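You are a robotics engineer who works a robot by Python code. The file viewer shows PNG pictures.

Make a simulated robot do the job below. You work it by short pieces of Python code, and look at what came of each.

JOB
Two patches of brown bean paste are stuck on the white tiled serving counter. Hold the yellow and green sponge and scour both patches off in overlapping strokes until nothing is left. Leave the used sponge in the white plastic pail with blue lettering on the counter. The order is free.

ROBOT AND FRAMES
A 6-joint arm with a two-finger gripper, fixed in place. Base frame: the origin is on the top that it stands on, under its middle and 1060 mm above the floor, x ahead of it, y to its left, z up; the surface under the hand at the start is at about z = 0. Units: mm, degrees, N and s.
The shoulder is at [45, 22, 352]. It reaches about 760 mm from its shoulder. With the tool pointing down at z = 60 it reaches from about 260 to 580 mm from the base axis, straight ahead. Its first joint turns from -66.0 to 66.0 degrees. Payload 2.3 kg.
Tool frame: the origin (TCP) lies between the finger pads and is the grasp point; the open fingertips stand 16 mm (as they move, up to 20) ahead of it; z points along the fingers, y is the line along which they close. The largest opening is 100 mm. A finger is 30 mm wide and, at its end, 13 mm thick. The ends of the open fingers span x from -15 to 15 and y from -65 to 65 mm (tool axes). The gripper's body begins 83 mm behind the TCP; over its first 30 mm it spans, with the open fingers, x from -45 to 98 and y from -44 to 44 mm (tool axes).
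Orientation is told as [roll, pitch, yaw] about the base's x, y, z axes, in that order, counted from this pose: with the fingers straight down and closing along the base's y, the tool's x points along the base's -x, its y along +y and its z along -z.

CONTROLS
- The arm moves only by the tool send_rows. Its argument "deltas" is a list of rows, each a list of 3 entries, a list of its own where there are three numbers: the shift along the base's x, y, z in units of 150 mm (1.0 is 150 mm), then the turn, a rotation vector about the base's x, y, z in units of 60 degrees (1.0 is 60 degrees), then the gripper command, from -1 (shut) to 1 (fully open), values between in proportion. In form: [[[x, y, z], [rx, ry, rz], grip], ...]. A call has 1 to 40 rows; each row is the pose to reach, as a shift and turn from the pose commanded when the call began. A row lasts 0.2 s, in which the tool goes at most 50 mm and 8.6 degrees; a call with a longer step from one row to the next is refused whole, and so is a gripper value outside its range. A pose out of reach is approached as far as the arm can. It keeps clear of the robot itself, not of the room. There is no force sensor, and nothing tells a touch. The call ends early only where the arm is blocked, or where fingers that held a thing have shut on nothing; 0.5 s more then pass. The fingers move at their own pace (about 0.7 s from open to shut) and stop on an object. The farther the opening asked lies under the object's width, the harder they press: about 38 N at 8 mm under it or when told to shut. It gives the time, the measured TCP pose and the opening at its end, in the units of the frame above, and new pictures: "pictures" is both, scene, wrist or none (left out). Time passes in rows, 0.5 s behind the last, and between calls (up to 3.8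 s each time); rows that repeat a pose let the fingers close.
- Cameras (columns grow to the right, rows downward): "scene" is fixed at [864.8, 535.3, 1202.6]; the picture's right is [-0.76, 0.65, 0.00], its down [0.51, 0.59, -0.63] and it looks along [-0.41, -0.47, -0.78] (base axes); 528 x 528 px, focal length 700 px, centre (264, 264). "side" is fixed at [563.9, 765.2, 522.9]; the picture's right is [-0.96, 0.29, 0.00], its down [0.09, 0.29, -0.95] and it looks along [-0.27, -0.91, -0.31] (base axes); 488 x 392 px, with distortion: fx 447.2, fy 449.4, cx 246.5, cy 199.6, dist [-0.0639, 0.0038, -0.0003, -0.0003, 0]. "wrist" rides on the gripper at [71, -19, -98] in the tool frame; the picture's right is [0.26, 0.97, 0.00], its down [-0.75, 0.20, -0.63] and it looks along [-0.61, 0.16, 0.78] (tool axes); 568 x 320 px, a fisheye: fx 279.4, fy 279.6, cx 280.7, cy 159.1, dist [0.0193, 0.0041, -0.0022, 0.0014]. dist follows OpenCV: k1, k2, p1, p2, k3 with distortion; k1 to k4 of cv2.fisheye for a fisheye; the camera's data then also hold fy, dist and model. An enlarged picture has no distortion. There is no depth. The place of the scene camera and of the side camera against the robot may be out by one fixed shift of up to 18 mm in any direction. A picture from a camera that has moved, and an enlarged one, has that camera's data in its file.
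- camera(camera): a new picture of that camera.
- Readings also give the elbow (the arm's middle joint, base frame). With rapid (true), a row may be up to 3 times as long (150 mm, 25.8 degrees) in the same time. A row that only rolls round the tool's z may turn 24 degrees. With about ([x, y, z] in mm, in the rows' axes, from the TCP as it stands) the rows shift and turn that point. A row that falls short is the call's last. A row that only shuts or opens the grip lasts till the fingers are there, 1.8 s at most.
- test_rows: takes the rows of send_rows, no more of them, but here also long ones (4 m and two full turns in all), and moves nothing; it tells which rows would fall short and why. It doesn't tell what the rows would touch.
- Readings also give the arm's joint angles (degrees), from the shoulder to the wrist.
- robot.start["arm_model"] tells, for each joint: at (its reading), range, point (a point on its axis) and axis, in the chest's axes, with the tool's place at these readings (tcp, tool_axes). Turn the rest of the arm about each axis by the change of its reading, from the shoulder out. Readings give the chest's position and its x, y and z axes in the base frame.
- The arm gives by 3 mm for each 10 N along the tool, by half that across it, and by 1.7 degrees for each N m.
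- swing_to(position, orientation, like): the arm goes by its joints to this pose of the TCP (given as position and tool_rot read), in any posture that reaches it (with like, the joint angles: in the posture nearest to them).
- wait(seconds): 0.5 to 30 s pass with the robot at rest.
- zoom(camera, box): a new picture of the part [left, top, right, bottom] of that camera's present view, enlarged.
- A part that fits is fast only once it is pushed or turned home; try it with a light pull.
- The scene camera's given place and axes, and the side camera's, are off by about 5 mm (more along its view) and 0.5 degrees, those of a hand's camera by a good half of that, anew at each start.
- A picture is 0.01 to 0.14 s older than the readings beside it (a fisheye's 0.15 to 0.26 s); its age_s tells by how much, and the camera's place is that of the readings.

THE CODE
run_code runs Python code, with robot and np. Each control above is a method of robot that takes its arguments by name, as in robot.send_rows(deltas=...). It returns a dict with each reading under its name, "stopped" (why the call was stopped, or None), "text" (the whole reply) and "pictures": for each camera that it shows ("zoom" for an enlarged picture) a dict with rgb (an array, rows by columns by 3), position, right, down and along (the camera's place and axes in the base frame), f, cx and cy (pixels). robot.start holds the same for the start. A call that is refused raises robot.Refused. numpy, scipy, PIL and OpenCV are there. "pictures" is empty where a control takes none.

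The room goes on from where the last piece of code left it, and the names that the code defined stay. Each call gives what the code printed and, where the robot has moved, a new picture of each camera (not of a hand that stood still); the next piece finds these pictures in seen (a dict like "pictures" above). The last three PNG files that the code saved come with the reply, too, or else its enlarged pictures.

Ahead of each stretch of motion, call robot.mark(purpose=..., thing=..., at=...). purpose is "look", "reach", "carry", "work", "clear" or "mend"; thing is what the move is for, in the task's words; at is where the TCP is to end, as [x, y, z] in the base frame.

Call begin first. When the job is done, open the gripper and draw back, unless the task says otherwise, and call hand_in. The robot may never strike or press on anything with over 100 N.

Request:
begin()

```text
The code runs in /workdir/runs/start0.
t: 0.0
position: [274.3, 136.4, 471.4]
tool_rot: [0.0, 0.0, 0.0]
finger_gap: 99.9
joint angles: [-26.1, -2.2, 0.0, 90.3, 0.0, 91.9, 26.1]
elbow: [58.7, 29.2, 649.3]
chest position: [-0.2, -0.4, 352.2]
chest axes: [[1.0, 0.0, 0.0], [0.0, 1.0, 0.0], [0.0, 0.0, 1.0]]
at 0 s; pictures: scene, wrist, side
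```

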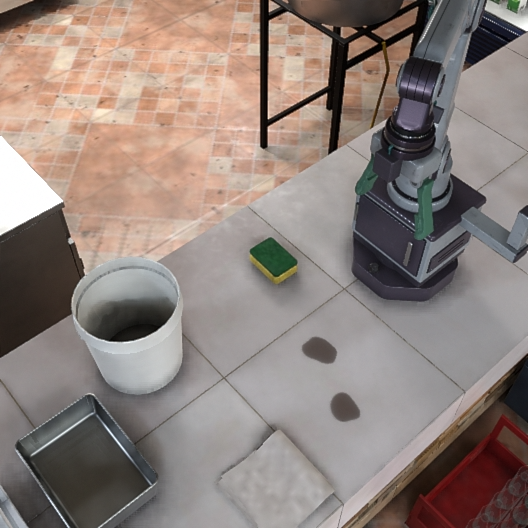

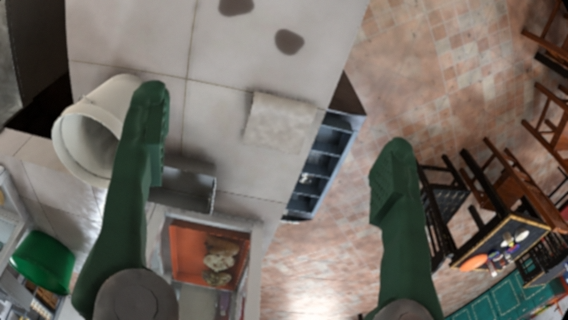

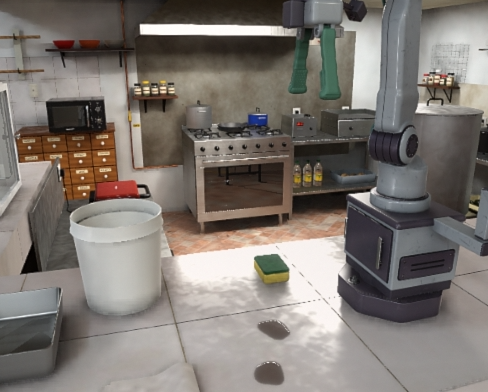

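```python
print(robot.start.keys())
print(robot.start['text'])
print(robot.start['arm_model'])
for k,v in robot.start['pictures'].items():
    print(k,{a:b for a,b in v.items() if a!='rgb'})
z1=robot.zoom(camera='scene',box=[230,217,318,305])
z2=robot.zoom(camera='scene',box=[275,320,385,430])
z3=robot.zoom(camera='scene',box=[50,240,210,400])
for z in (z1,z2,z3): print({a:b for a,b in z['pictures']['zoom'].items() if a!='rgb'}, z['pictures']['zoom']['rgb'].shape)
```

```text
dict_keys(['stopped', 'text', 't', 'position', 'tool_rot', 'finger_gap', 'joint angles', 'elbow', 'chest position', 'chest axes', 'pictures', 'arm_model'])
t: 0.0
position: [274.3, 136.4, 471.4]
tool_rot: [0.0, 0.0, 0.0]
finger_gap: 99.9
joint angles: [-26.1, -2.2, 0.0, 90.3, 0.0, 91.9, 26.1]
elbow: [58.7, 29.2, 649.3]
chest position: [-0.2, -0.4, 352.2]
chest axes: [[1.0, 0.0, 0.0], [0.0, 1.0, 0.0], [0.0, 0.0, 1.0]]
{'at': [-26.15, -2.2, 0.0, 90.29, -0.01, 91.88, 26.14], 'range': [[-64.0, 64.0], [-84.0, 118.0], [0.0, 0.0], [2.0, 147.0], [-164.0, 164.0], [-115.0, 115.0], [-172.0, 172.0]], 'point': [[0.0, 0.0, -112.0], [44.9, 22.0, 0.0], [41.8, 20.5, 89.1], [58.0, 28.5, 297.8], [127.0, 62.3, 326.4], [275.3, 135.1, 331.9], [275.3, 135.1, 268.9]], 'axis': [[0.0, 0.0, -1.0], [-0.4407, 0.8977, 0.0], [0.0, 0.0, 0.0], [-0.4407, 0.8977, 0.0], [0.8972, 0.4404, 0.0333], [-0.4407, 0.8977, -0.0002], [0.0006, 0.0, -1.0]], 'slides': [False, False, False, False, False, False, False], 'tcp': [275.4, 135.1, 118.9], 'tool_axes': [[-1.0, 0.0, -0.0006], [0.0, 1.0, 0.0], [0.0006, 0.0, -1.0]]}
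scene {'position': array([ 864.8,  535.3, 1202.6]), 'right': array([-0.757 ,  0.6534,  0.    ]), 'down': array([ 0.5092,  0.5899, -0.6267]), 'along': array([-0.4095, -0.4744, -0.7793]), 'f': 699.5, 'cx': 264.0, 'cy': 264.0, 'age_s': 0.025}
wrist {'position': array([204.3, 116.9, 569.2]), 'right': array([-0.258 ,  0.9662,  0.0014]), 'down': array([0.7498, 0.1993, 0.6309]), 'along': array([ 0.6093,  0.1639, -0.7759]), 'f': 279.4, 'cx': 280.7, 'cy': 159.1, 'fy': 279.6, 'dist': array([ 0.0193,  0.0041, -0.0022,  0.0014]), 'model': 'fisheye', 'age_s': 0.191}
side {'position': array([563.9, 765.2, 522.9]), 'right': array([-0.958 ,  0.2866,  0.    ]), 'down': array([ 0.0878,  0.2934, -0.952 ]), 'along': array([-0.2728, -0.912 , -0.3062]), 'f': 447.2, 'cx': 246.5, 'cy': 199.6, 'fy': 449.4, 'dist': array([-0.0639,  0.0038, -0.0003, -0.0003,  0.    ]), 'model': 'radial', 'age_s': 0.033}
{'position': array([ 864.8,  535.3, 1202.6]), 'right': array([-0.757 ,  0.6534,  0.    ]), 'down': array([ 0.5092,  0.5899, -0.6267]), 'along': array([-0.4095, -0.4744, -0.7793]), 'f': 4197.0, 'cx': 204.0, 'cy': 282.0, 'age_s': 0.025} (528, 528, 3)
{'position': array([ 864.8,  535.3, 1202.6]), 'right': array([-0.757 ,  0.6534,  0.    ]), 'down': array([ 0.5092,  0.5899, -0.6267]), 'along': array([-0.4095, -0.4744, -0.7793]), 'f': 3357.6, 'cx': -52.8, 'cy': -268.8, 'age_s': 0.025} (528, 528, 3)
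{'position': array([ 864.8,  535.3, 1202.6]), 'right': array([-0.757 ,  0.6534,  0.    ]), 'down': array([ 0.5092,  0.5899, -0.6267]), 'along': array([-0.4095, -0.4744, -0.7793]), 'f': 2308.3, 'cx': 706.2, 'cy': 79.2, 'age_s': 0.025} (528, 528, 3)
at 0 s; pictures: 002_zoom.png, 003_zoom.png, 004_zoom.png
```

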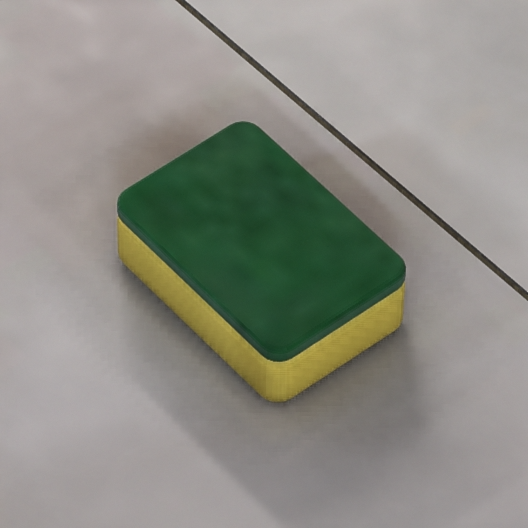

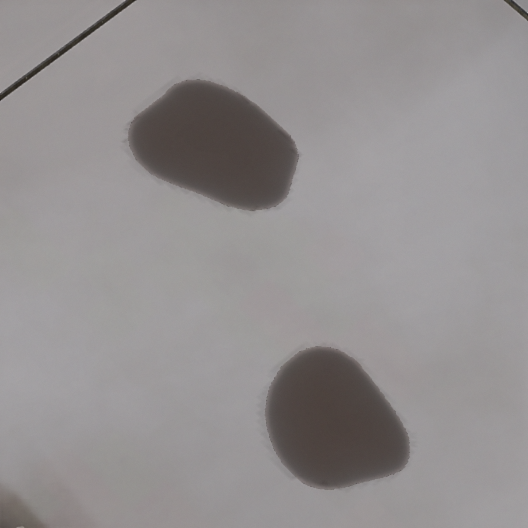

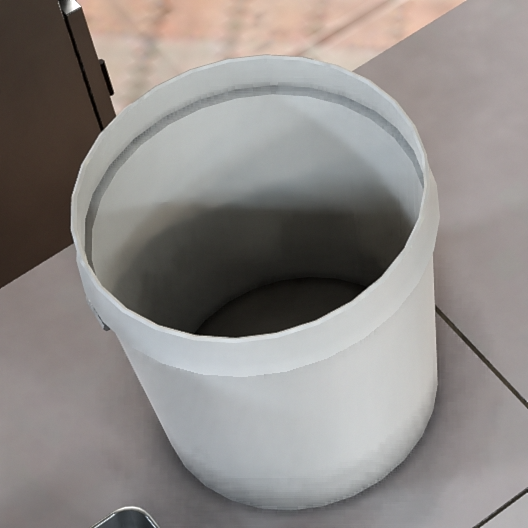

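```python
s1=robot.zoom(camera='side',box=[231,236,312,301])
s2=robot.zoom(camera='side',box=[225,310,327,392])
s3=robot.zoom(camera='side',box=[35,190,200,323])
for z in (s1,s2,s3): print({a:b for a,b in z['pictures']['zoom'].items() if a!='rgb'}, z['pictures']['zoom']['rgb'].shape)
```

```text
{'position': array([563.9, 765.2, 522.9]), 'right': array([-0.958 ,  0.2866,  0.    ]), 'down': array([ 0.0878,  0.2934, -0.952 ]), 'along': array([-0.2728, -0.912 , -0.3062]), 'f': 2682.4, 'cx': 93.2, 'cy': -217.0, 'age_s': 0.033} (392, 488, 3)
{'position': array([563.9, 765.2, 522.9]), 'right': array([-0.958 ,  0.2866,  0.    ]), 'down': array([ 0.0878,  0.2934, -0.952 ]), 'along': array([-0.2728, -0.912 , -0.3062]), 'f': 2087.9, 'cx': 103.8, 'cy': -515.2, 'age_s': 0.033} (392, 488, 3)
{'position': array([563.9, 765.2, 522.9]), 'right': array([-0.958 ,  0.2866,  0.    ]), 'down': array([ 0.0878,  0.2934, -0.952 ]), 'along': array([-0.2728, -0.912 , -0.3062]), 'f': 1290.9, 'cx': 622.3, 'cy': 28.8, 'age_s': 0.033} (392, 488, 3)
at 0 s; pictures: 005_zoom.png, 006_zoom.png, 007_zoom.png
```

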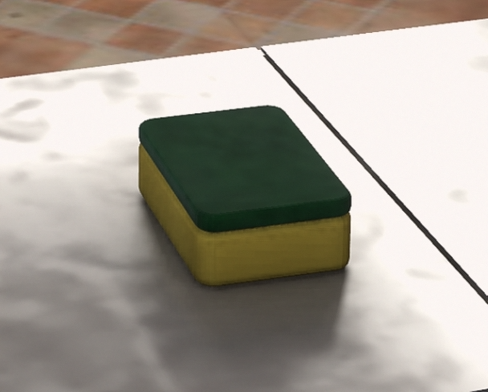

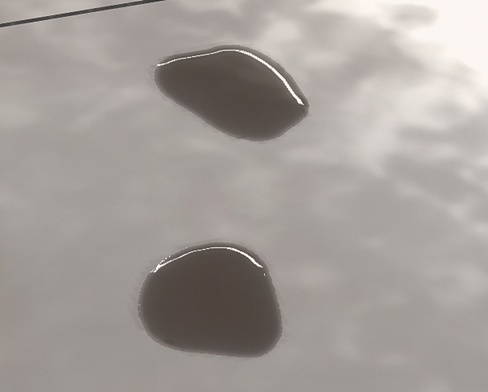

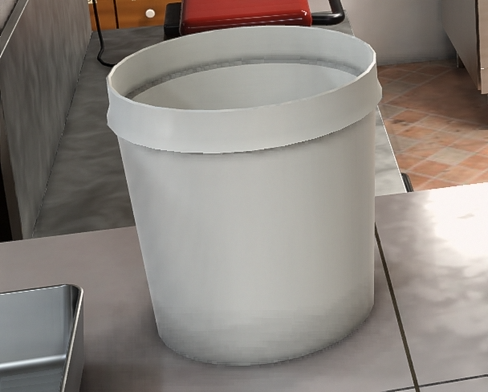

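```python
import cv2
from PIL import Image
def ray(c,u,v):
    f=c['f'];fy=c.get('fy',f)
    K=np.array([[f,0,c['cx']],[0,fy,c['cy']],[0,0,1.]])
    m=c.get('model')
    if m=='fisheye':
        x,y=cv2.fisheye.undistortPoints(np.array([[[u,v]]],float),K,np.array(c['dist'],float))[0,0]
    elif m=='radial':
        x,y=cv2.undistortPoints(np.array([[[u,v]]],float),K,np.array(c['dist'],float))[0,0]
    else:
        x,y=(u-c['cx'])/f,(v-c['cy'])/fy
    d=x*np.array(c['right'])+y*np.array(c['down'])+np.array(c['along'])
    return np.array(c['position'],float),d/np.linalg.norm(d)
def onz(c,u,v,z=0):
    p,d=ray(c,u,v); return p+d*(z-p[2])/d[2]
def proj(c,P):
    P=np.atleast_2d(np.array(P,float))-c['position']
    Q=np.stack([P@c['right'],P@c['down'],P@c['along']],1)
    f=c['f'];fy=c.get('fy',f)
    K=np.array([[f,0,c['cx']],[0,fy,c['cy']],[0,0,1.]])
    m=c.get('model')
    if m=='fisheye':
        return cv2.fisheye.projectPoints(Q[None],np.zeros(3),np.zeros(3),K,np.array(c['dist'],float))[0].reshape(-1,2)
    return cv2.projectPoints(Q,np.zeros(3),np.zeros(3),K,np.array(c['dist'],float) if m=='radial' else None)[0].reshape(-1,2)
def tri(*rs):
    A=np.zeros((3,3));b=np.zeros(3)
    for p,d in rs:
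        M=np.eye(3)-np.outer(d,d);A+=M;b+=M@p
    X=np.linalg.solve(A,b)
    return X,[float(np.linalg.norm(np.cross(X-p,d))) for p,d in rs]
np.set_printoptions(precision=1,suppress=True)
Z=lambda z:z['pictures']['zoom']
def blobs(c,thr=115):
    g=c['rgb'].astype(float).mean(2)
    m=(g<thr).astype(np.uint8)
    m=cv2.morphologyEx(m,cv2.MORPH_CLOSE,np.ones((7,7),np.uint8))
    cs,_=cv2.findContours(m,cv2.RETR_EXTERNAL,cv2.CHAIN_APPROX_NONE)
    return [k[:,0,:] for k in cs if cv2.contourArea(k)>4000]
cen={}
for n,c in (('scene',Z(z2)),('side',Z(s2))):
    cen[n]=[]
    for k in blobs(c):
        P=np.array([onz(c,*p) for p in k]); M=cv2.moments(k)
        uv=(M['m10']/M['m00'],M['m01']/M['m00']); cen[n].append(ray(c,*uv))
        print(n,onz(c,*uv),P.min(0),P.max(0))
for a,b in zip(cen['scene'],cen['side']): print(tri(a,b))
w=robot.start['pictures']['wrist']
print('wrist',onz(w,289,41.5),onz(w,236,3),onz(w,187,80))
sc=robot.start['pictures']['scene'];sd=robot.start['pictures']['side']
print('cross',onz(sc,224,378),onz(sd,176,323))
print('sponge bottom scene',[onz(Z(z1),*p) for p in [(115,259),(277,408),(407,325)]])
print('sponge bottom side',[onz(Z(s1),*p) for p in [(137,188),(203,289),(353,268)]])
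for h in (25,30,35):
    print(h,[onz(Z(z1),*p,h) for p in [(243,116),(110,202),(278,359),(413,271)]])
    print(h,[onz(Z(s1),*p,h) for p in [(279,104),(134,121),(203,217),(356,197)]])
g1=robot.zoom(camera='scene',box=[340,140,450,250])
g2=robot.zoom(camera='side',box=[255,10,375,106])
g3=robot.zoom(camera='wrist',box=[150,0,350,112])
```

```text
scene [346.  167.1  -0. ] [320.2 136.2  -0. ] [373.8 199.    0. ]
scene [293.3  44.7   0. ] [266.1  11.3  -0. ] [323.   81.9   0. ]
side [342.  162.7   0. ] [315.7 130.8   0. ] [370.1 193.8   0. ]
side [288.8  39.2   0. ] [261.1   5.6   0. ] [318.5  75.2   0. ]
(array([345.7, 168. ,   3.9]), [1.8469345663688066, 1.8469345663688201])
(array([293.2,  46.2,   4.3]), [1.938122142112436, 1.938122142112573])
wrist [348.1 173.7   0. ] [295.   51.8   0. ] [484.4 -25.1   0. ]
cross [478.4 -31.8   0. ] [475.2 -39.7   0. ]
sponge bottom scene [array([ 250.6, -226.5,    0. ]), array([ 251. , -135.7,    0. ]), array([ 190. , -133.2,    0. ])]
sponge bottom side [array([ 244.1, -237.8,    0. ]), array([ 245.9, -144.3,    0. ]), array([ 181.6, -143.4,    0. ])]
25 [array([ 183.3, -232.1,   25. ]), array([ 247.5, -232.4,   25. ]), array([ 249. , -137.9,   25. ]), array([ 185.6, -136.1,   25. ])]
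25 [array([ 174.4, -250.5,   25. ]), array([ 241.1, -252. ,   25. ]), array([ 241.7, -157.4,   25. ]), array([ 175.9, -156.3,   25. ])]
30 [array([ 186.2, -228.8,   30. ]), array([ 250.1, -229.2,   30. ]), array([ 251.7, -135. ,   30. ]), array([ 188.5, -133.3,   30. ])]
30 [array([ 178.3, -240.3,   30. ]), array([ 244.3, -241.8,   30. ]), array([ 245. , -148.1,   30. ]), array([ 179.8, -147. ,   30. ])]
35 [array([ 189.1, -225.5,   35. ]), array([ 252.7, -225.9,   35. ]), array([ 254.3, -132.2,   35. ]), array([ 191.4, -130.4,   35. ])]
35 [array([ 182.2, -230.1,   35. ]), array([ 247.6, -231.6,   35. ]), array([ 248.2, -138.9,   35. ]), array([ 183.7, -137.8,   35. ])]
at 0 s; pictures: 008_zoom.png, 009_zoom.png, 010_zoom.png
```

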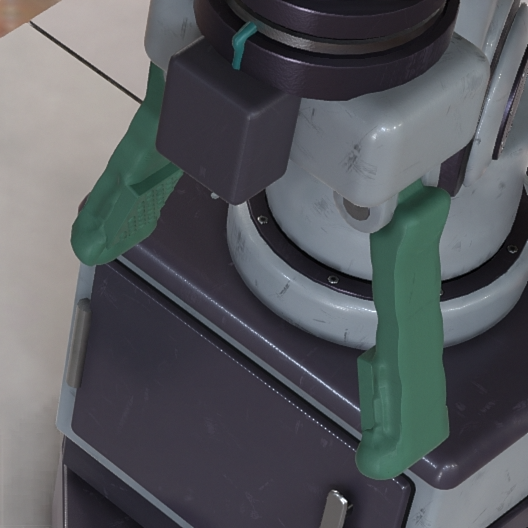

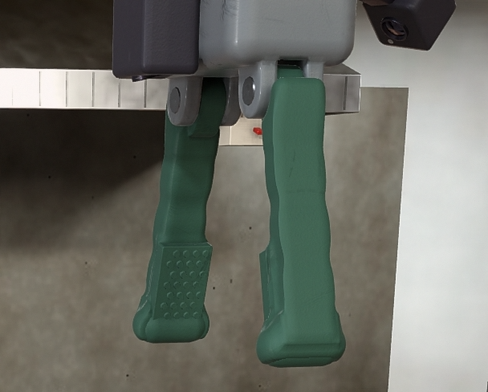

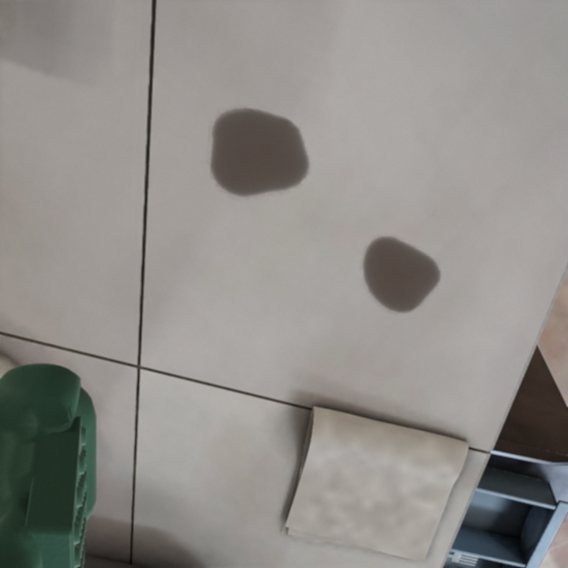

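```python
from scipy.spatial.transform import Rotation as Rot
from scipy.optimize import least_squares
T=np.array(robot.start['position'])
for n,c in (('scene',Z(g1)),('side',Z(g2))):
    print(n,proj(c,[T+[0,57,-16],T+[0,-57,-16],T+[15,57,-16],T+[-15,57,-16]]))
c=Z(g3)
for k in blobs(c,120):
    P=np.array([onz(c,*p) for p in k]); print(P.mean(0),P.min(0),P.max(0))
print('cross wrist',onz(c,139,367))
print('cloth',[onz(c,*p) for p in [(313,408),(468,442),(286,533)]], 'edge',onz(c,489,452),onz(c,567,265))
# pail rim
rim_sc=[(71,205),(80,160),(112,118),(170,78),(235,58),(290,56),(350,70),(400,106),(425,155),(424,205),(398,260),(350,302),(300,327),(235,338),(180,331),(125,308),(90,270)]
rim_sd=[(108,76),(135,52),(200,34),(280,26),(340,32),(374,52),(360,76),(300,99),(220,110),(150,105),(118,93)]
def res(p):
    r=[]
    for c,pts,o in ((Z(z3),rim_sc,[3,5]),(Z(s3),rim_sd,[7,10])):
        for q in pts:
            P=onz(c,*q,p[2]); r.append(np.hypot(P[0]+o[0]-p[0],P[1]+o[1]-p[1])-p[3])
    return r
s=least_squares(res,[570,-170,200,90]); print('rim',s.x,np.std(s.fun))
print('pail bottom',[onz(Z(z3),*p) for p in [(185,465),(280,510),(380,482),(437,390)]])
cmd={'p':T.copy(),'yaw':0.0}
def rows_of(poses):
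    return [[list((np.array(p[:3],float)-cmd['p'])/150),[0,0,(p[3]-cmd['yaw'])/60],float(p[4])] for p in poses]
for ps in ([[221,-178,130,-90,1],[221,-178,24,-90,1],[221,-178,70,-90,1],[270,10,20,-90,1],[250,49,20,-90,1],[400,200,20,-90,1],[400,100,300,-90,1],[570,-170,280,-90,1],[570,-170,150,-90,1]],):
    print(robot.test_rows(deltas=rows_of(ps))['text'])
```

```text
scene [[396.4 479.1]
 [116.5 268.1]
 [362.3 504.6]
 [430.1 454. ]]
side [[292.2 393.7]
 [165.5 364.6]
 [252.9 395. ]
 [330.9 392.4]]
[503.3 334.6   0. ] [373.7 279.6  -0. ] [627.1 398.4   0. ]
[348.6 172.5   0. ] [324.1 143.2  -0. ] [377.2 205.3   0. ]
[295.5  50.2  -0. ] [269.3  18.   -0. ] [325.5  87.5   0. ]
[490.6  11.8  -0. ] [ 227.9 -163.3   -0. ] [751.2 277.2   0. ]
cross wrist [481.8 -26.    0. ]
cloth [array([480.5, 129.3,   0. ]), array([476.7, 278.1,   0. ]), array([626. , 129.9,   0. ])] edge [481.6 301.2   0. ] [307.5 301.1   0. ]
rim [ 578.5 -168.6  205.5   93.7] 1.4460956822931785
pail bottom [array([ 656. , -176.6,    0. ]), array([ 630.4, -115.4,    0. ]), array([575.6, -92.3,   0. ]), array([ 513. , -120.8,    0. ])]
would fall short: row 8, 9 (row 8: the arm is stretched; short by 31.0 mm and 0.0 degrees; no clear posture reaches the last pose from here; it does with the tool turned by [0.0, -15.0, 0.0] degrees about the base axes)
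at 0 s; pictures: scene, wrist, side
```

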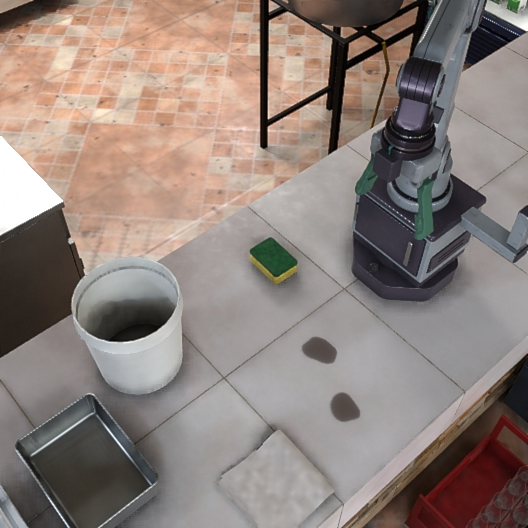

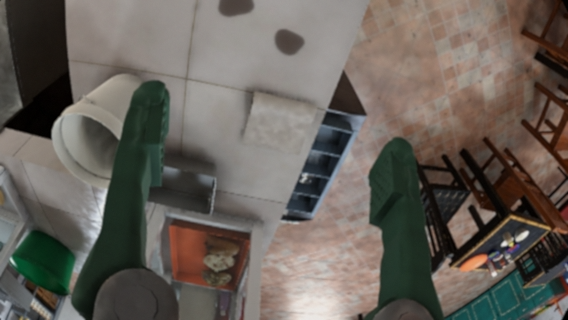

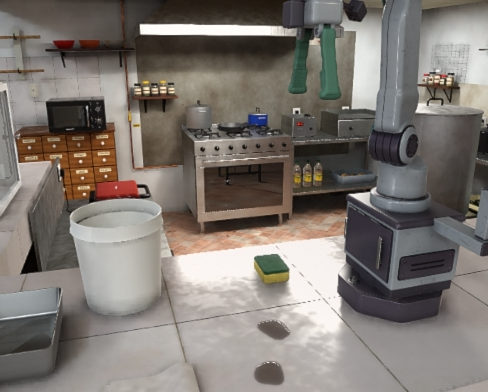

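```python
def ss(t): return t*t*(3-2*t)
def send(poses,**k):
    r=robot.send_rows(deltas=rows_of(poses),**k)
    cmd['p']=np.array(poses[-1][:3],float);cmd['yaw']=poses[-1][3]
    print(r['text']); return r
goal=np.array([222,-177,95.])
r0,a0=np.hypot(*T[:2]),np.arctan2(T[1],T[0]); r1,a1=np.hypot(*goal[:2]),np.arctan2(goal[1],goal[0])
N=18;ps=[]
for i in range(1,N+1):
    t=i/N; s=ss(min(1,t*18/17)); sz=ss(t**1.15)
    r=r0+(r1-r0)*s;a=a0+(a1-a0)*s
    ps.append([r*np.cos(a),r*np.sin(a),T[2]+(goal[2]-T[2])*sz,-91*s,1])
P=np.array([list(T)+[0,1]]+ps); print(np.linalg.norm(np.diff(P[:,:3],axis=0),axis=1),np.diff(P[:,3]))
t=robot.test_rows(deltas=rows_of(ps));print(t['text'])
if 'would fall short: row' not in t['text']:
    robot.mark(purpose='reach',thing='yellow and green sponge',at=[222,-177,26])
    r=send(ps)
```

```text
[ 3.8 11.2 18.3 24.6 30.3 35.  38.7 41.5 43.1 43.7 43.  41.2 38.  33.6
 27.9 20.8 12.6  4.4] [-0.9 -2.6 -4.  -5.2 -6.2 -7.  -7.6 -7.9 -8.  -7.9 -7.6 -7.  -6.2 -5.2
 -4.  -2.6 -0.9  0. ]
every row is in reach
t: 4.0
position: [223.0, -178.8, 91.9]
tool_rot: [0.0, 0.2, -91.0]
finger_gap: 99.9
joint angles: [38.8, 43.6, 0.0, 139.7, -2.0, -3.2, 54.1]
elbow: [213.6, -173.6, 550.4]
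joints allow a turn about the tool's z of: [130.0, -230.0]
chest position: [-0.2, -0.4, 352.2]
chest axes: [[1.0, 0.0, 0.0], [0.0, 1.0, 0.0], [0.0, 0.0, 1.0]]
at 4 s; pictures: scene, wrist, side
```

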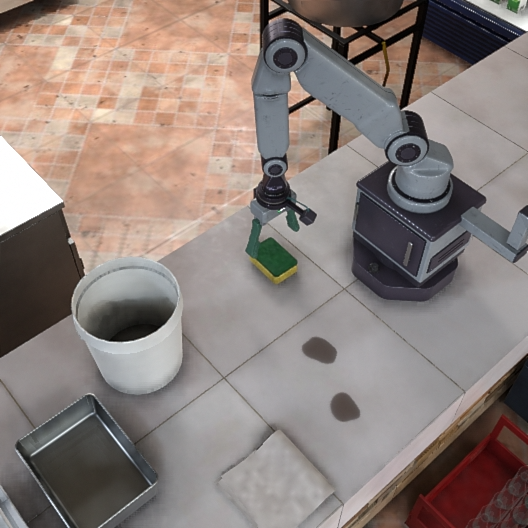

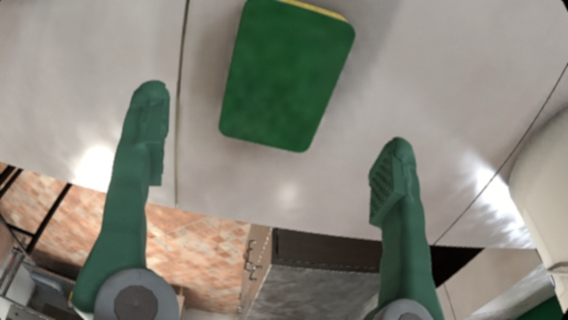

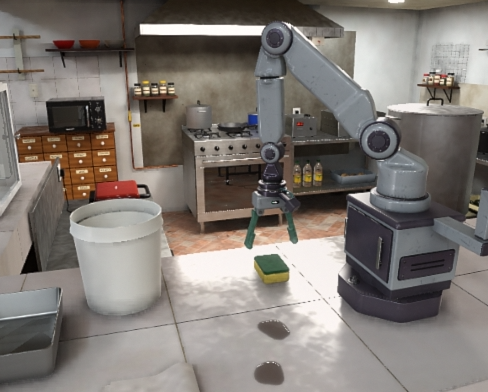

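```python
rr=robot.camera(camera='wrist');print(rr['text'])
a=robot.zoom(camera='wrist',box=[195,0,375,170]);c=Z(a)
hsv=cv2.cvtColor(c['rgb'],cv2.COLOR_RGB2HSV)
m=((hsv[...,0]>45)&(hsv[...,0]<85)&(hsv[...,1]>100)).astype(np.uint8)
cs,_=cv2.findContours(m,cv2.RETR_EXTERNAL,cv2.CHAIN_APPROX_NONE);k=max(cs,key=cv2.contourArea)[:,0]
for h in (26,28,30,32):
    P=np.array([onz(c,*p,h) for p in k]);print(h,cv2.minAreaRect(P[:,:2].astype(np.float32)))
b=robot.zoom(camera='side',box=[205,180,345,292])
d=robot.zoom(camera='scene',box=[220,170,340,290])
T1=np.array(r['position'])
for n,c in (('side',Z(b)),('scene',Z(d))):
    print(n,proj(c,[T1+[57,-1,-16],T1+[-57,1,-16]]))
```

```text
taken
26 ((220.92337036132812, -176.0241241455078), (99.30494689941406, 67.63933563232422), 88.26103210449219)
28 ((220.7061004638672, -175.18505859375), (98.10124969482422, 66.81946563720703), 88.26103210449219)
30 ((220.48887634277344, -174.34597778320312), (96.8975601196289, 65.99958801269531), 88.26105499267578)
32 ((220.27162170410156, -173.5068817138672), (95.69386291503906, 65.17971801757812), 88.26103210449219)
side [[145.9 247. ]
 [299.9 229.1]]
scene [[141.7 385. ]
 [322.8 269.4]]
at 4 s; pictures: 017_zoom.png, 018_zoom.png, 019_zoom.png
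```

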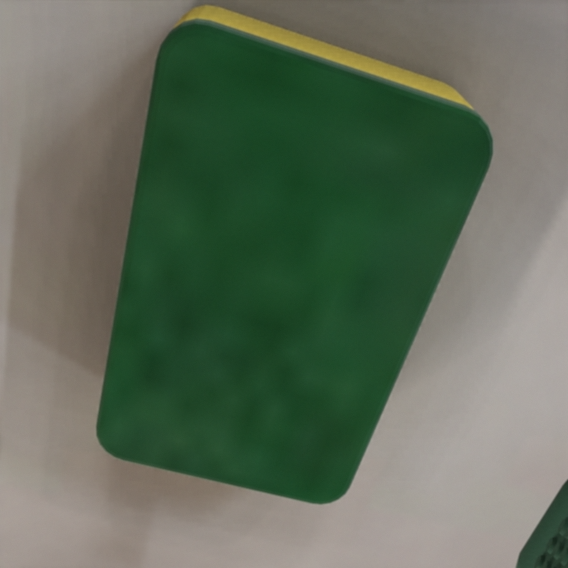

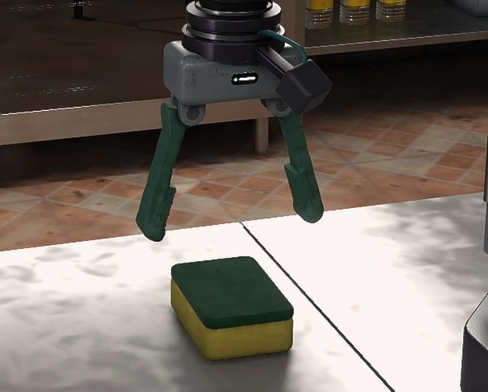

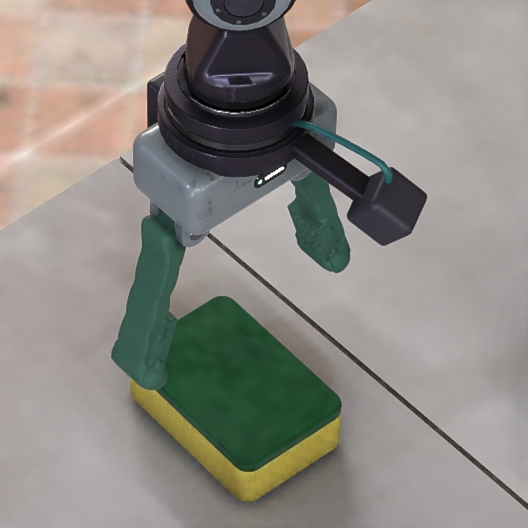

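```python
np.set_printoptions(precision=2,suppress=True)
def Rtool(rpy): return Rot.from_euler('xyz',rpy,degrees=True).as_matrix()@np.diag([-1,1,-1.])
off=Rtool(robot.start['tool_rot']).T@(w['position']-T);print(off)
for c in (seen['wrist'],rr['pictures']['wrist'],Z(a)):
    print(c['position'],c['position']-Rtool(r['tool_rot'])@off)
# sponge height from side zoom: front edge
c=Z(s1)
B=onz(c,280,279,4.3)
for h in (26,28,30,32): print(h,proj(c,B+[0,0,h]))
```

```text
[ 70.  -19.5 -97.8]
[ 203.  -106.8  191. ] [ 221.28 -176.79   92.96]
[ 203.  -106.8  191. ] [ 221.28 -176.79   92.96]
[ 203.  -106.8  191. ] [ 221.28 -176.79   92.96]
26 [[281.28 220.5 ]]
28 [[281.39 215.96]]
30 [[281.5  211.42]]
32 [[281.6  206.87]]
at 4 s; pictures: none, as the robot has not moved
```

```python
def line(p0,p1,n,ease=True):
    p0=np.array(p0,float);p1=np.array(p1,float)
    return [list(p0+(p1-p0)*(ss(i/n) if ease else i/n)) for i in range(1,n+1)]
def cur(g): return list(cmd['p'])+[cmd['yaw'],g]
robot.mark(purpose='reach',thing='yellow and green sponge',at=[220.5,-175,28])
r=send(line(cur(1),[220.5,-175,29.5,-91.7,1],5))
r=send([cur(-1)])
b=robot.zoom(camera='side',box=[222,216,324,298])
d=robot.zoom(camera='scene',box=[225,200,325,300])
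```

```text
t: 5.4
position: [220.4, -176.9, 30.0]
tool_rot: [0.0, 0.1, -91.8]
finger_gap: 99.9
joint angles: [38.9, 58.7, 0.0, 135.4, -0.5, -14.0, 53.4]
elbow: [247.2, -197.8, 482.5]
joints allow a turn about the tool's z of: [120.0, -220.0]
chest position: [-0.2, -0.4, 352.2]
chest axes: [[1.0, 0.0, 0.0], [0.0, 1.0, 0.0], [0.0, 0.0, 1.0]]
t: 7.8
position: [220.1, -176.4, 30.4]
tool_rot: [0.1, 0.0, -91.8]
finger_gap: 15.3
joint angles: [38.8, 58.7, 0.0, 135.6, -0.4, -14.3, 53.3]
elbow: [247.2, -197.8, 482.5]
joints allow a turn about the tool's z of: [120.0, -220.0]
chest position: [-0.2, -0.4, 352.2]
chest axes: [[1.0, 0.0, 0.0], [0.0, 1.0, 0.0], [0.0, 0.0, 1.0]]
at 8 s; pictures: scene, wrist, side, 022_zoom.png, 023_zoom.png
```

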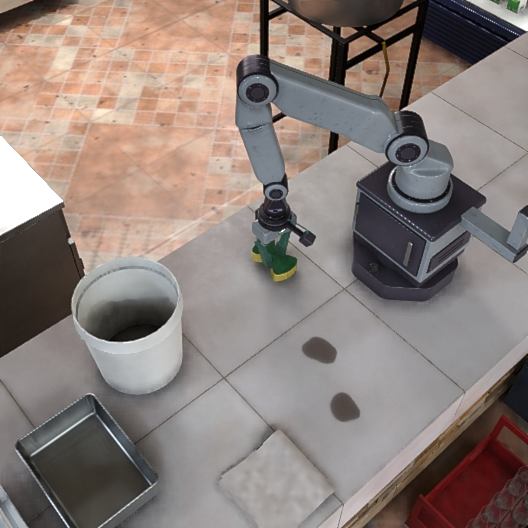

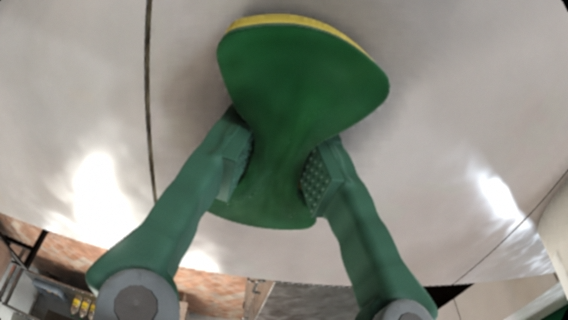

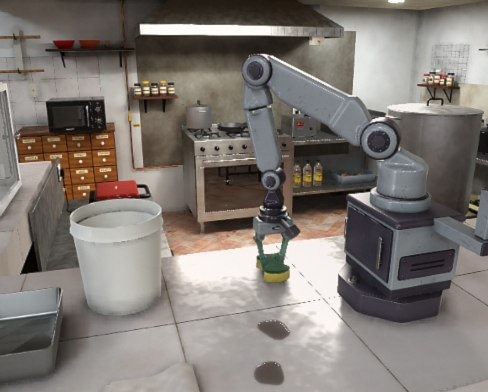

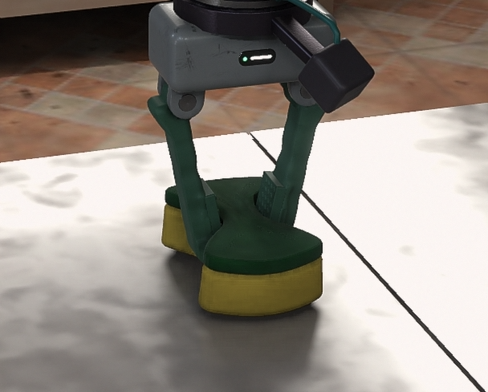

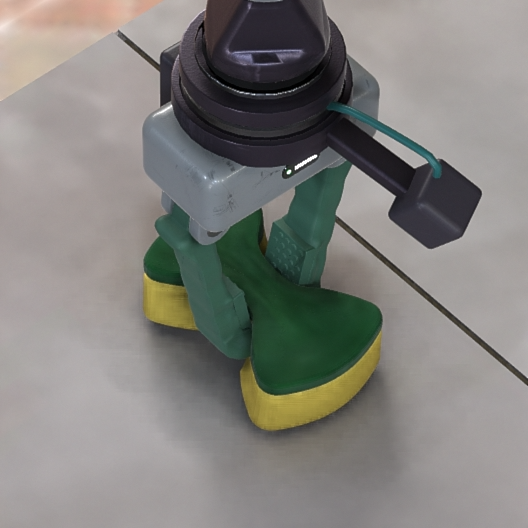

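```python
def arc(p0,p1,h,n):
    p0=np.array(p0,float);p1=np.array(p1,float);out=[]
    for i in range(1,n+1):
        t=i/n; s=ss(np.clip((t-0.08)/0.84,0,1))
        p=p0+(p1-p0)*s; p[2]+=h*np.sin(np.pi*t)**1.2 if i<n else 0
        out.append(list(p))
    return out
ps=arc(cur(-1),[276,-15,32,-90,-1],35,10)
print(robot.test_rows(deltas=rows_of(ps+[[276,-15,22,-90,-1],[276,0,22,-90,-1]]))['text'])
robot.mark(purpose='carry',thing='yellow and green sponge',at=[276,-15,32])
r=send(ps)
b=robot.zoom(camera='side',box=[215,260,337,358])
d=robot.zoom(camera='scene',box=[245,265,365,385])
```

```text
every row is in reach
t: 10.3
position: [277.6, -14.9, 31.5]
tool_rot: [0.1, 0.0, -90.0]
finger_gap: 15.3
joint angles: [3.4, 58.3, 0.0, 137.1, -0.4, -15.5, 87.1]
elbow: [318.3, -19.0, 486.0]
joints allow a turn about the tool's z of: [80.0, -260.0]
chest position: [-0.2, -0.4, 352.2]
chest axes: [[1.0, 0.0, 0.0], [0.0, 1.0, 0.0], [0.0, 0.0, 1.0]]
at 10 s; pictures: scene, wrist, side, 027_zoom.png, 028_zoom.png
```

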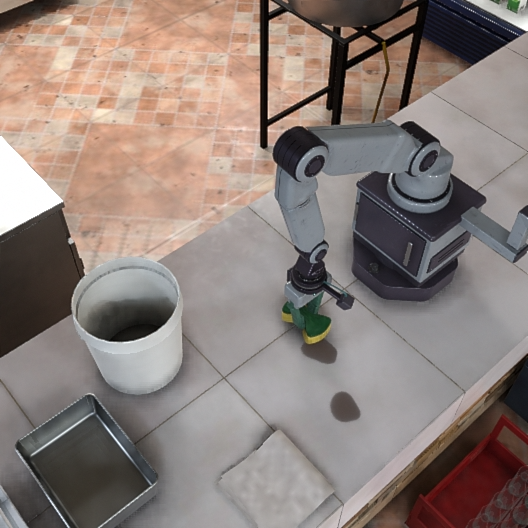

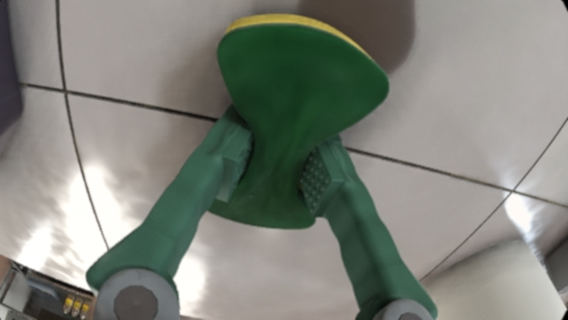

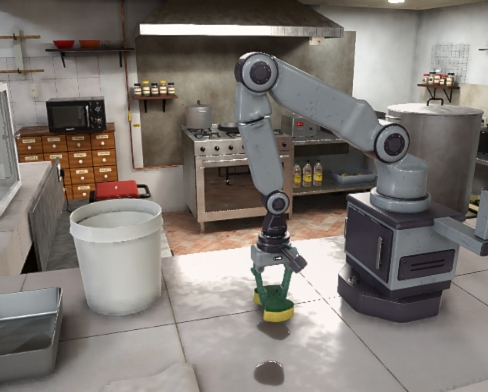

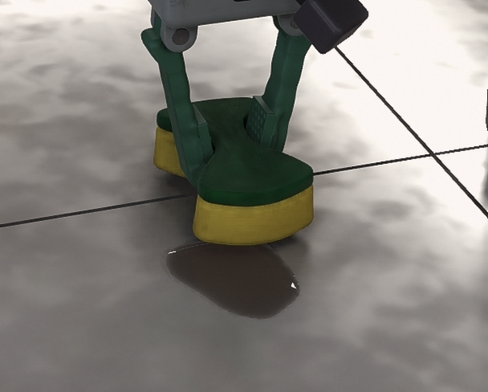

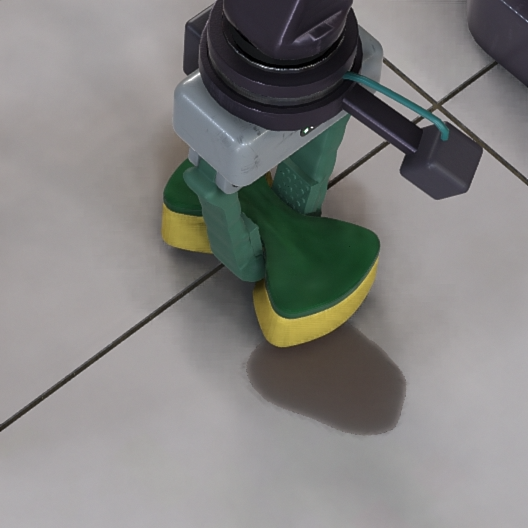

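```python
def stroke(p0,p1,n):
    p0=np.array(p0,float);p1=np.array(p1,float)
    return [list(p0+(p1-p0)*(1-np.cos(np.pi*i/n))/2) for i in range(1,n+1)]
def zig(start,pts,z,n=5):
    out=[];p=list(start)
    for q in pts:
        q=[q[0],q[1],z,-90,-1]; out+=stroke(p,q,n);p=q
    return out
zp=23.5
ps=line(cur(-1),[276,-15,zp,-90,-1],2)
ps+=zig(ps[-1],[(280,108),(288,-8),(296,108),(304,-8),(312,108),(316,-20)],zp)
robot.mark(purpose='work',thing='first patch of brown bean paste',at=[316,-20,zp])
r=send(ps)
b=robot.zoom(camera='side',box=[200,260,337,370])
d=robot.zoom(camera='scene',box=[245,280,385,420])
```

```text
t: 17.1
position: [315.9, -20.8, 23.7]
tool_rot: [0.1, 0.1, -89.9]
finger_gap: 14.7
joint angles: [3.9, 59.4, 0.0, 127.1, -1.6, -6.7, 87.7]
elbow: [318.2, -23.0, 480.8]
joints allow a turn about the tool's z of: [90.0, -260.0]
chest position: [-0.2, -0.4, 352.2]
chest axes: [[1.0, 0.0, 0.0], [0.0, 1.0, 0.0], [0.0, 0.0, 1.0]]
at 17 s; pictures: scene, wrist, side, 031_zoom.png, 032_zoom.png
```

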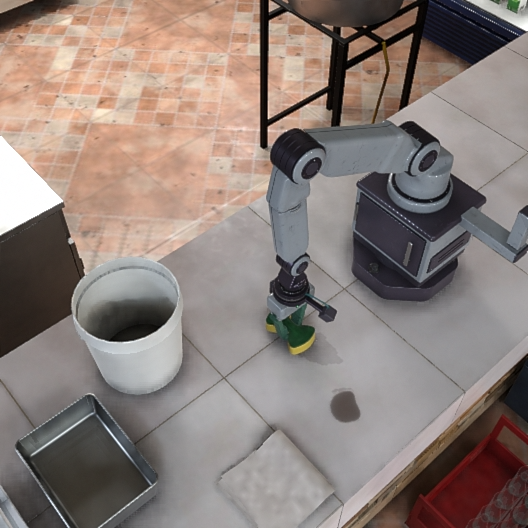

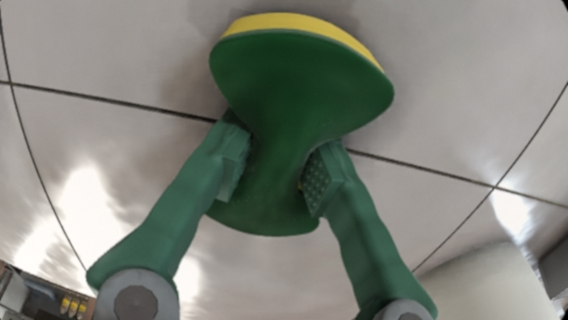

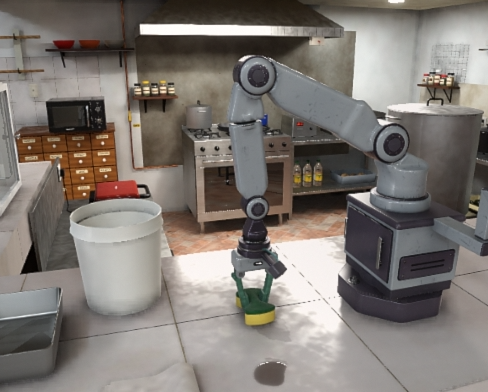

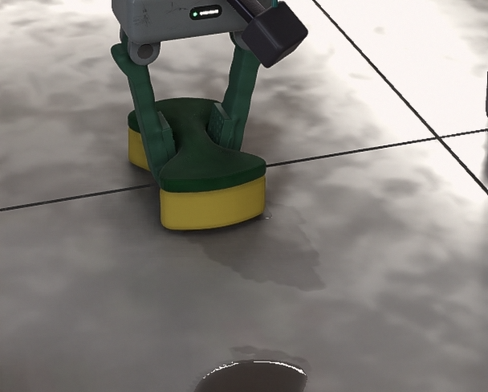

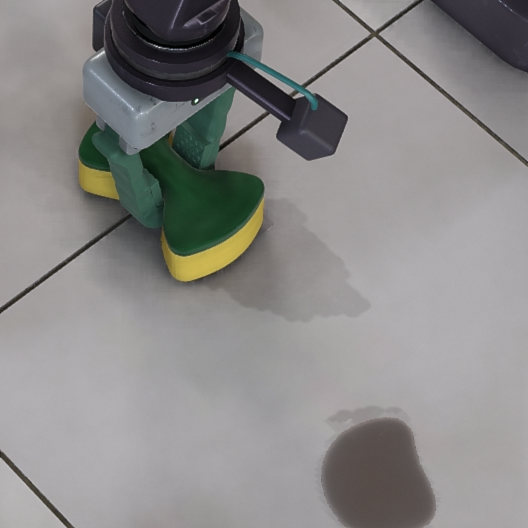

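```python
def top(c,x0=200,x1=450,y0=-110,y1=290,s=2,o=(0,0)):
    xs=np.arange(x0,x1,1/s);ys=np.arange(y0,y1,1/s)
    X,Y=np.meshgrid(xs,ys,indexing='ij')
    uv=proj(c,np.stack([X.ravel()-o[0],Y.ravel()-o[1],0*X.ravel()],1)).reshape(*X.shape,2).astype(np.float32)
    return cv2.remap(c['rgb'],uv[...,0],uv[...,1],cv2.INTER_LINEAR)
def show(im,name,lo=90,hi=190,x0=200,y0=-110,s=2):
    im=np.clip((im.astype(float)-lo)/(hi-lo)*255,0,255).astype(np.uint8).copy()
    for x in range(200,500,50):
        cv2.line(im,(0,(x-x0)*s),(8,(x-x0)*s),(255,0,0));cv2.putText(im,str(x),(10,(x-x0)*s+4),0,.4,(255,0,0))
    for y in range(-100,320,50):
        cv2.line(im,((y-y0)*s,0),((y-y0)*s,8),(255,0,0));cv2.putText(im,str(y),((y-y0)*s-8,20),0,.4,(255,0,0))
    Image.fromarray(im).save(name)
e=robot.zoom(camera='scene',box=[225,265,435,475])
show(top(Z(e),o=(2.5,5.5)),'top_scene.png')
show(top(seen['wrist']),'top_wrist.png',60,220)
```

```text
at 17 s; pictures: top_scene.png, top_wrist.png
```

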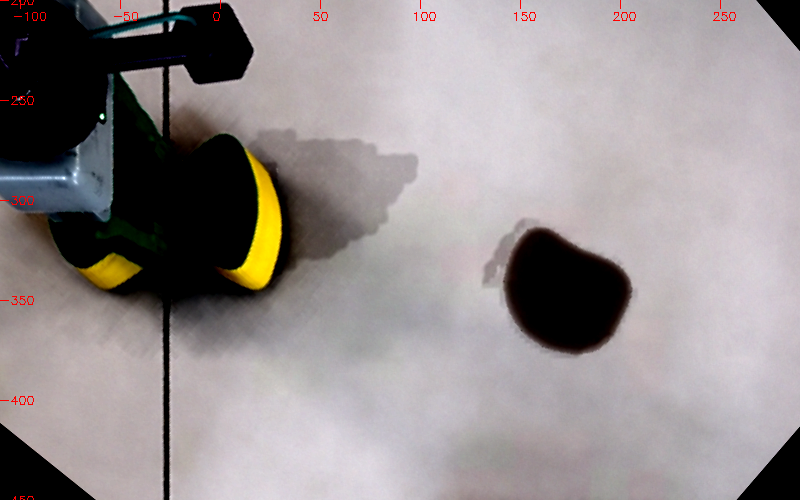

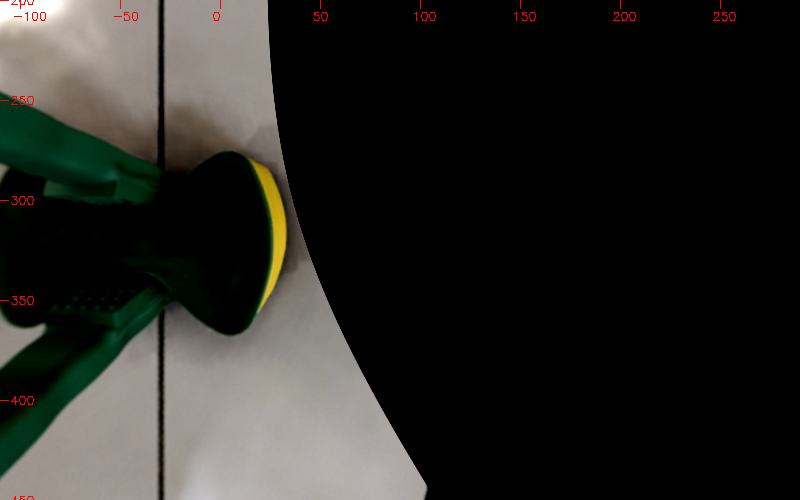

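```python
zp=23.0
ps=zig(cur(-1),[(312,100),(304,-8),(298,112),(290,-8),(284,115),(278,-25)],zp)
robot.mark(purpose='work',thing='first patch of brown bean paste',at=[278,-25,zp])
r=send(ps)
e=robot.zoom(camera='scene',box=[225,265,435,475])
show(top(Z(e),o=(2.5,5.5)),'top_scene.png')
b=robot.zoom(camera='side',box=[200,260,337,370]);Image.fromarray(Z(b)['rgb']).save('side.png')
```

```text
t: 23.5
position: [279.9, -26.7, 23.3]
tool_rot: [0.2, 0.1, -90.0]
finger_gap: 14.7
joint angles: [5.6, 60.1, 0.0, 135.6, -0.8, -15.9, 85.2]
elbow: [319.5, -32.3, 475.7]
joints allow a turn about the tool's z of: [90.0, -250.0]
chest position: [-0.2, -0.4, 352.2]
chest axes: [[1.0, 0.0, 0.0], [0.0, 1.0, 0.0], [0.0, 0.0, 1.0]]
at 24 s; pictures: scene, wrist, side, top_scene.png, side.png
```

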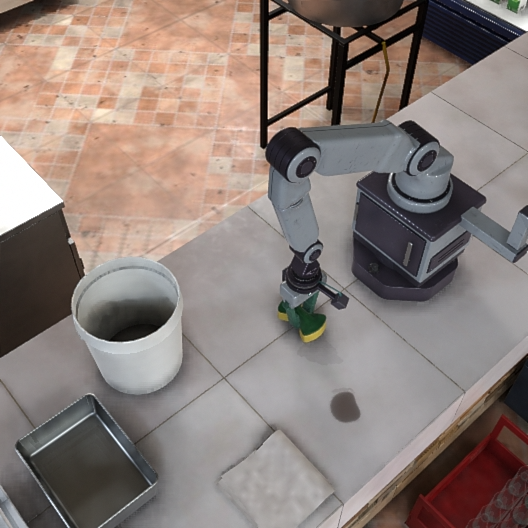

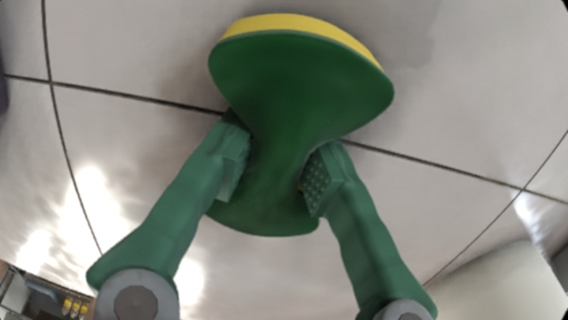

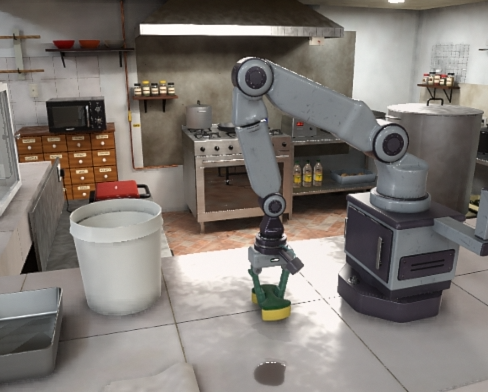

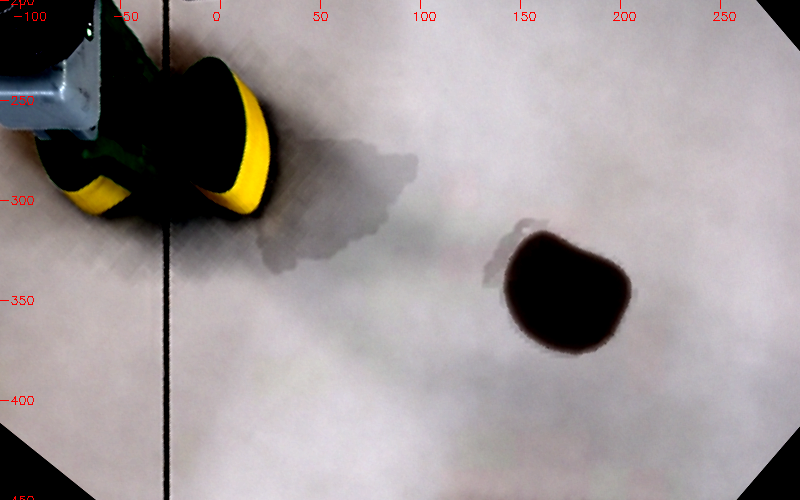

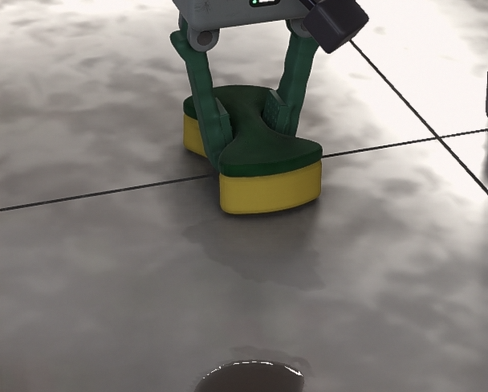

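```python
d1=d
d2=robot.zoom(camera='scene',box=[245,280,385,420])
from scipy.ndimage import gaussian_filter as gf
O=(2.5,5.5)
def G(c): return gf(top(c,o=O).astype(float).mean(2),1.5)
g0=G(Z(z2));g00=G(sc)
def box(g,x0,x1,y0,y1): return g[(x0-200)*2:(x1-200)*2,(y0+110)*2:(y1+110)*2].mean()
def rep(c):
    q=G(c)/np.maximum(g0,1)
    print('A tip',box(q,279,286,90,96)/box(q,279,286,101,107),'B smear',box(q,332,340,134,138)/box(q,332,340,122,128), 'A edge',box(G(c),308,314,60,70)/box(G(c),325,331,65,75))
rep(Z(d1));rep(Z(d2))
ims=[]
for c in (Z(d1),Z(d2)):
    q=G(c)/g00; q/=box(q,240,260,120,160); ims.append(np.clip((q-0.75)/0.35*255,0,255).astype(np.uint8)[60:380])
Image.fromarray(np.vstack(ims)).save('ratio.png')
f=robot.zoom(camera='scene',box=[272,300,360,388]);Image.fromarray(Z(f)['rgb']).save('f.png')
f=robot.zoom(camera='side',box=[232,262,313,327]);Image.fromarray(Z(f)['rgb']).save('f2.png')
```

```text
A tip 0.9055329256000128 B smear 0.8810613989484865 A edge 0.8932653819564721
A tip 0.9355627993745617 B smear 0.9246693259027433 A edge 0.918799132230314
at 24 s; pictures: ratio.png, f.png, f2.png
```

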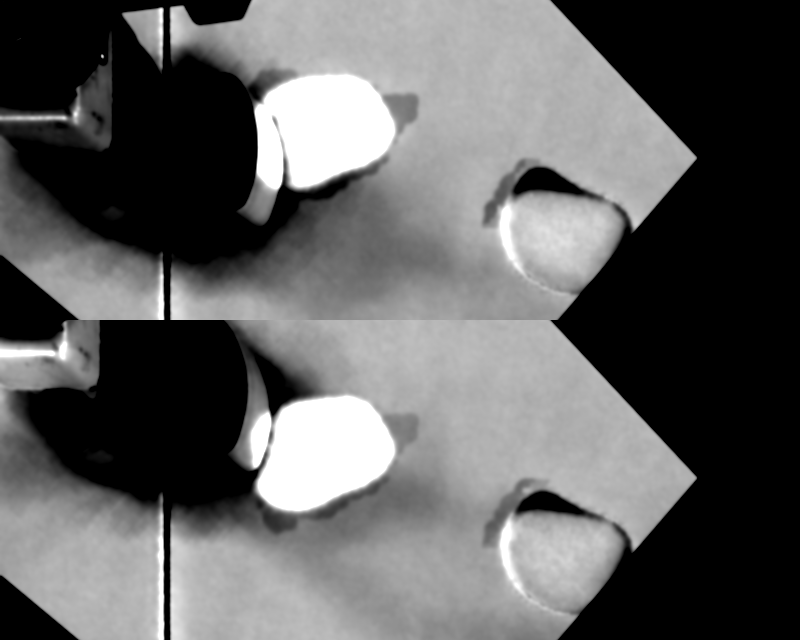

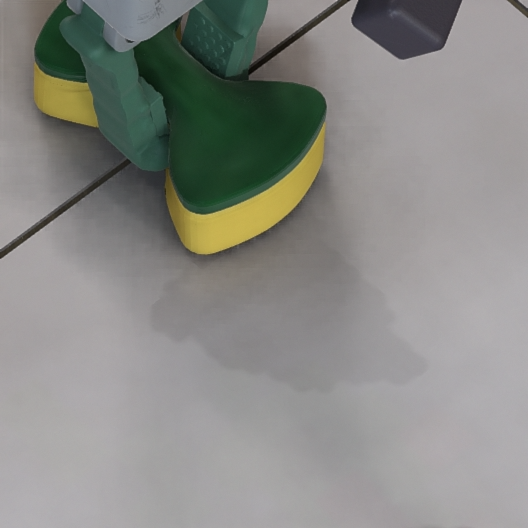

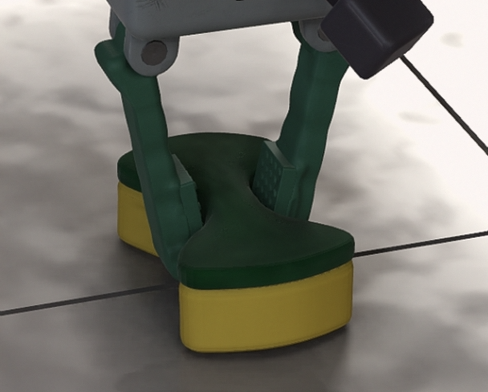

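```python
ps=stroke(cur(-1),[326,115,zp,-90,-1],6)
ps+=zig(ps[-1],[(329,230),(337,116),(345,230),(353,116),(361,230),(365,102)],zp)
robot.mark(purpose='work',thing='second patch of brown bean paste',at=[365,102,zp])
r=send(ps)
e=robot.zoom(camera='scene',box=[225,265,435,475])
show(top(Z(e),o=(2.5,5.5)),'top_scene.png')
f=robot.zoom(camera='scene',box=[260,310,400,450]);Image.fromarray(Z(f)['rgb']).save('f.png')
b=robot.zoom(camera='side',box=[195,282,332,392]);Image.fromarray(Z(b)['rgb']).save('side.png')
```

```text
t: 31.1
position: [368.1, 103.6, 24.0]
tool_rot: [0.2, 0.1, -90.0]
finger_gap: 15.1
joint angles: [-15.6, 60.8, 0.0, 111.5, 1.0, 7.6, 104.8]
elbow: [310.5, 85.8, 473.4]
joints allow a turn about the tool's z of: [70.0, -280.0]
chest position: [-0.2, -0.4, 352.2]
chest axes: [[1.0, 0.0, 0.0], [0.0, 1.0, 0.0], [0.0, 0.0, 1.0]]
at 31 s; pictures: scene, wrist, side, top_scene.png, f.png, side.png
```

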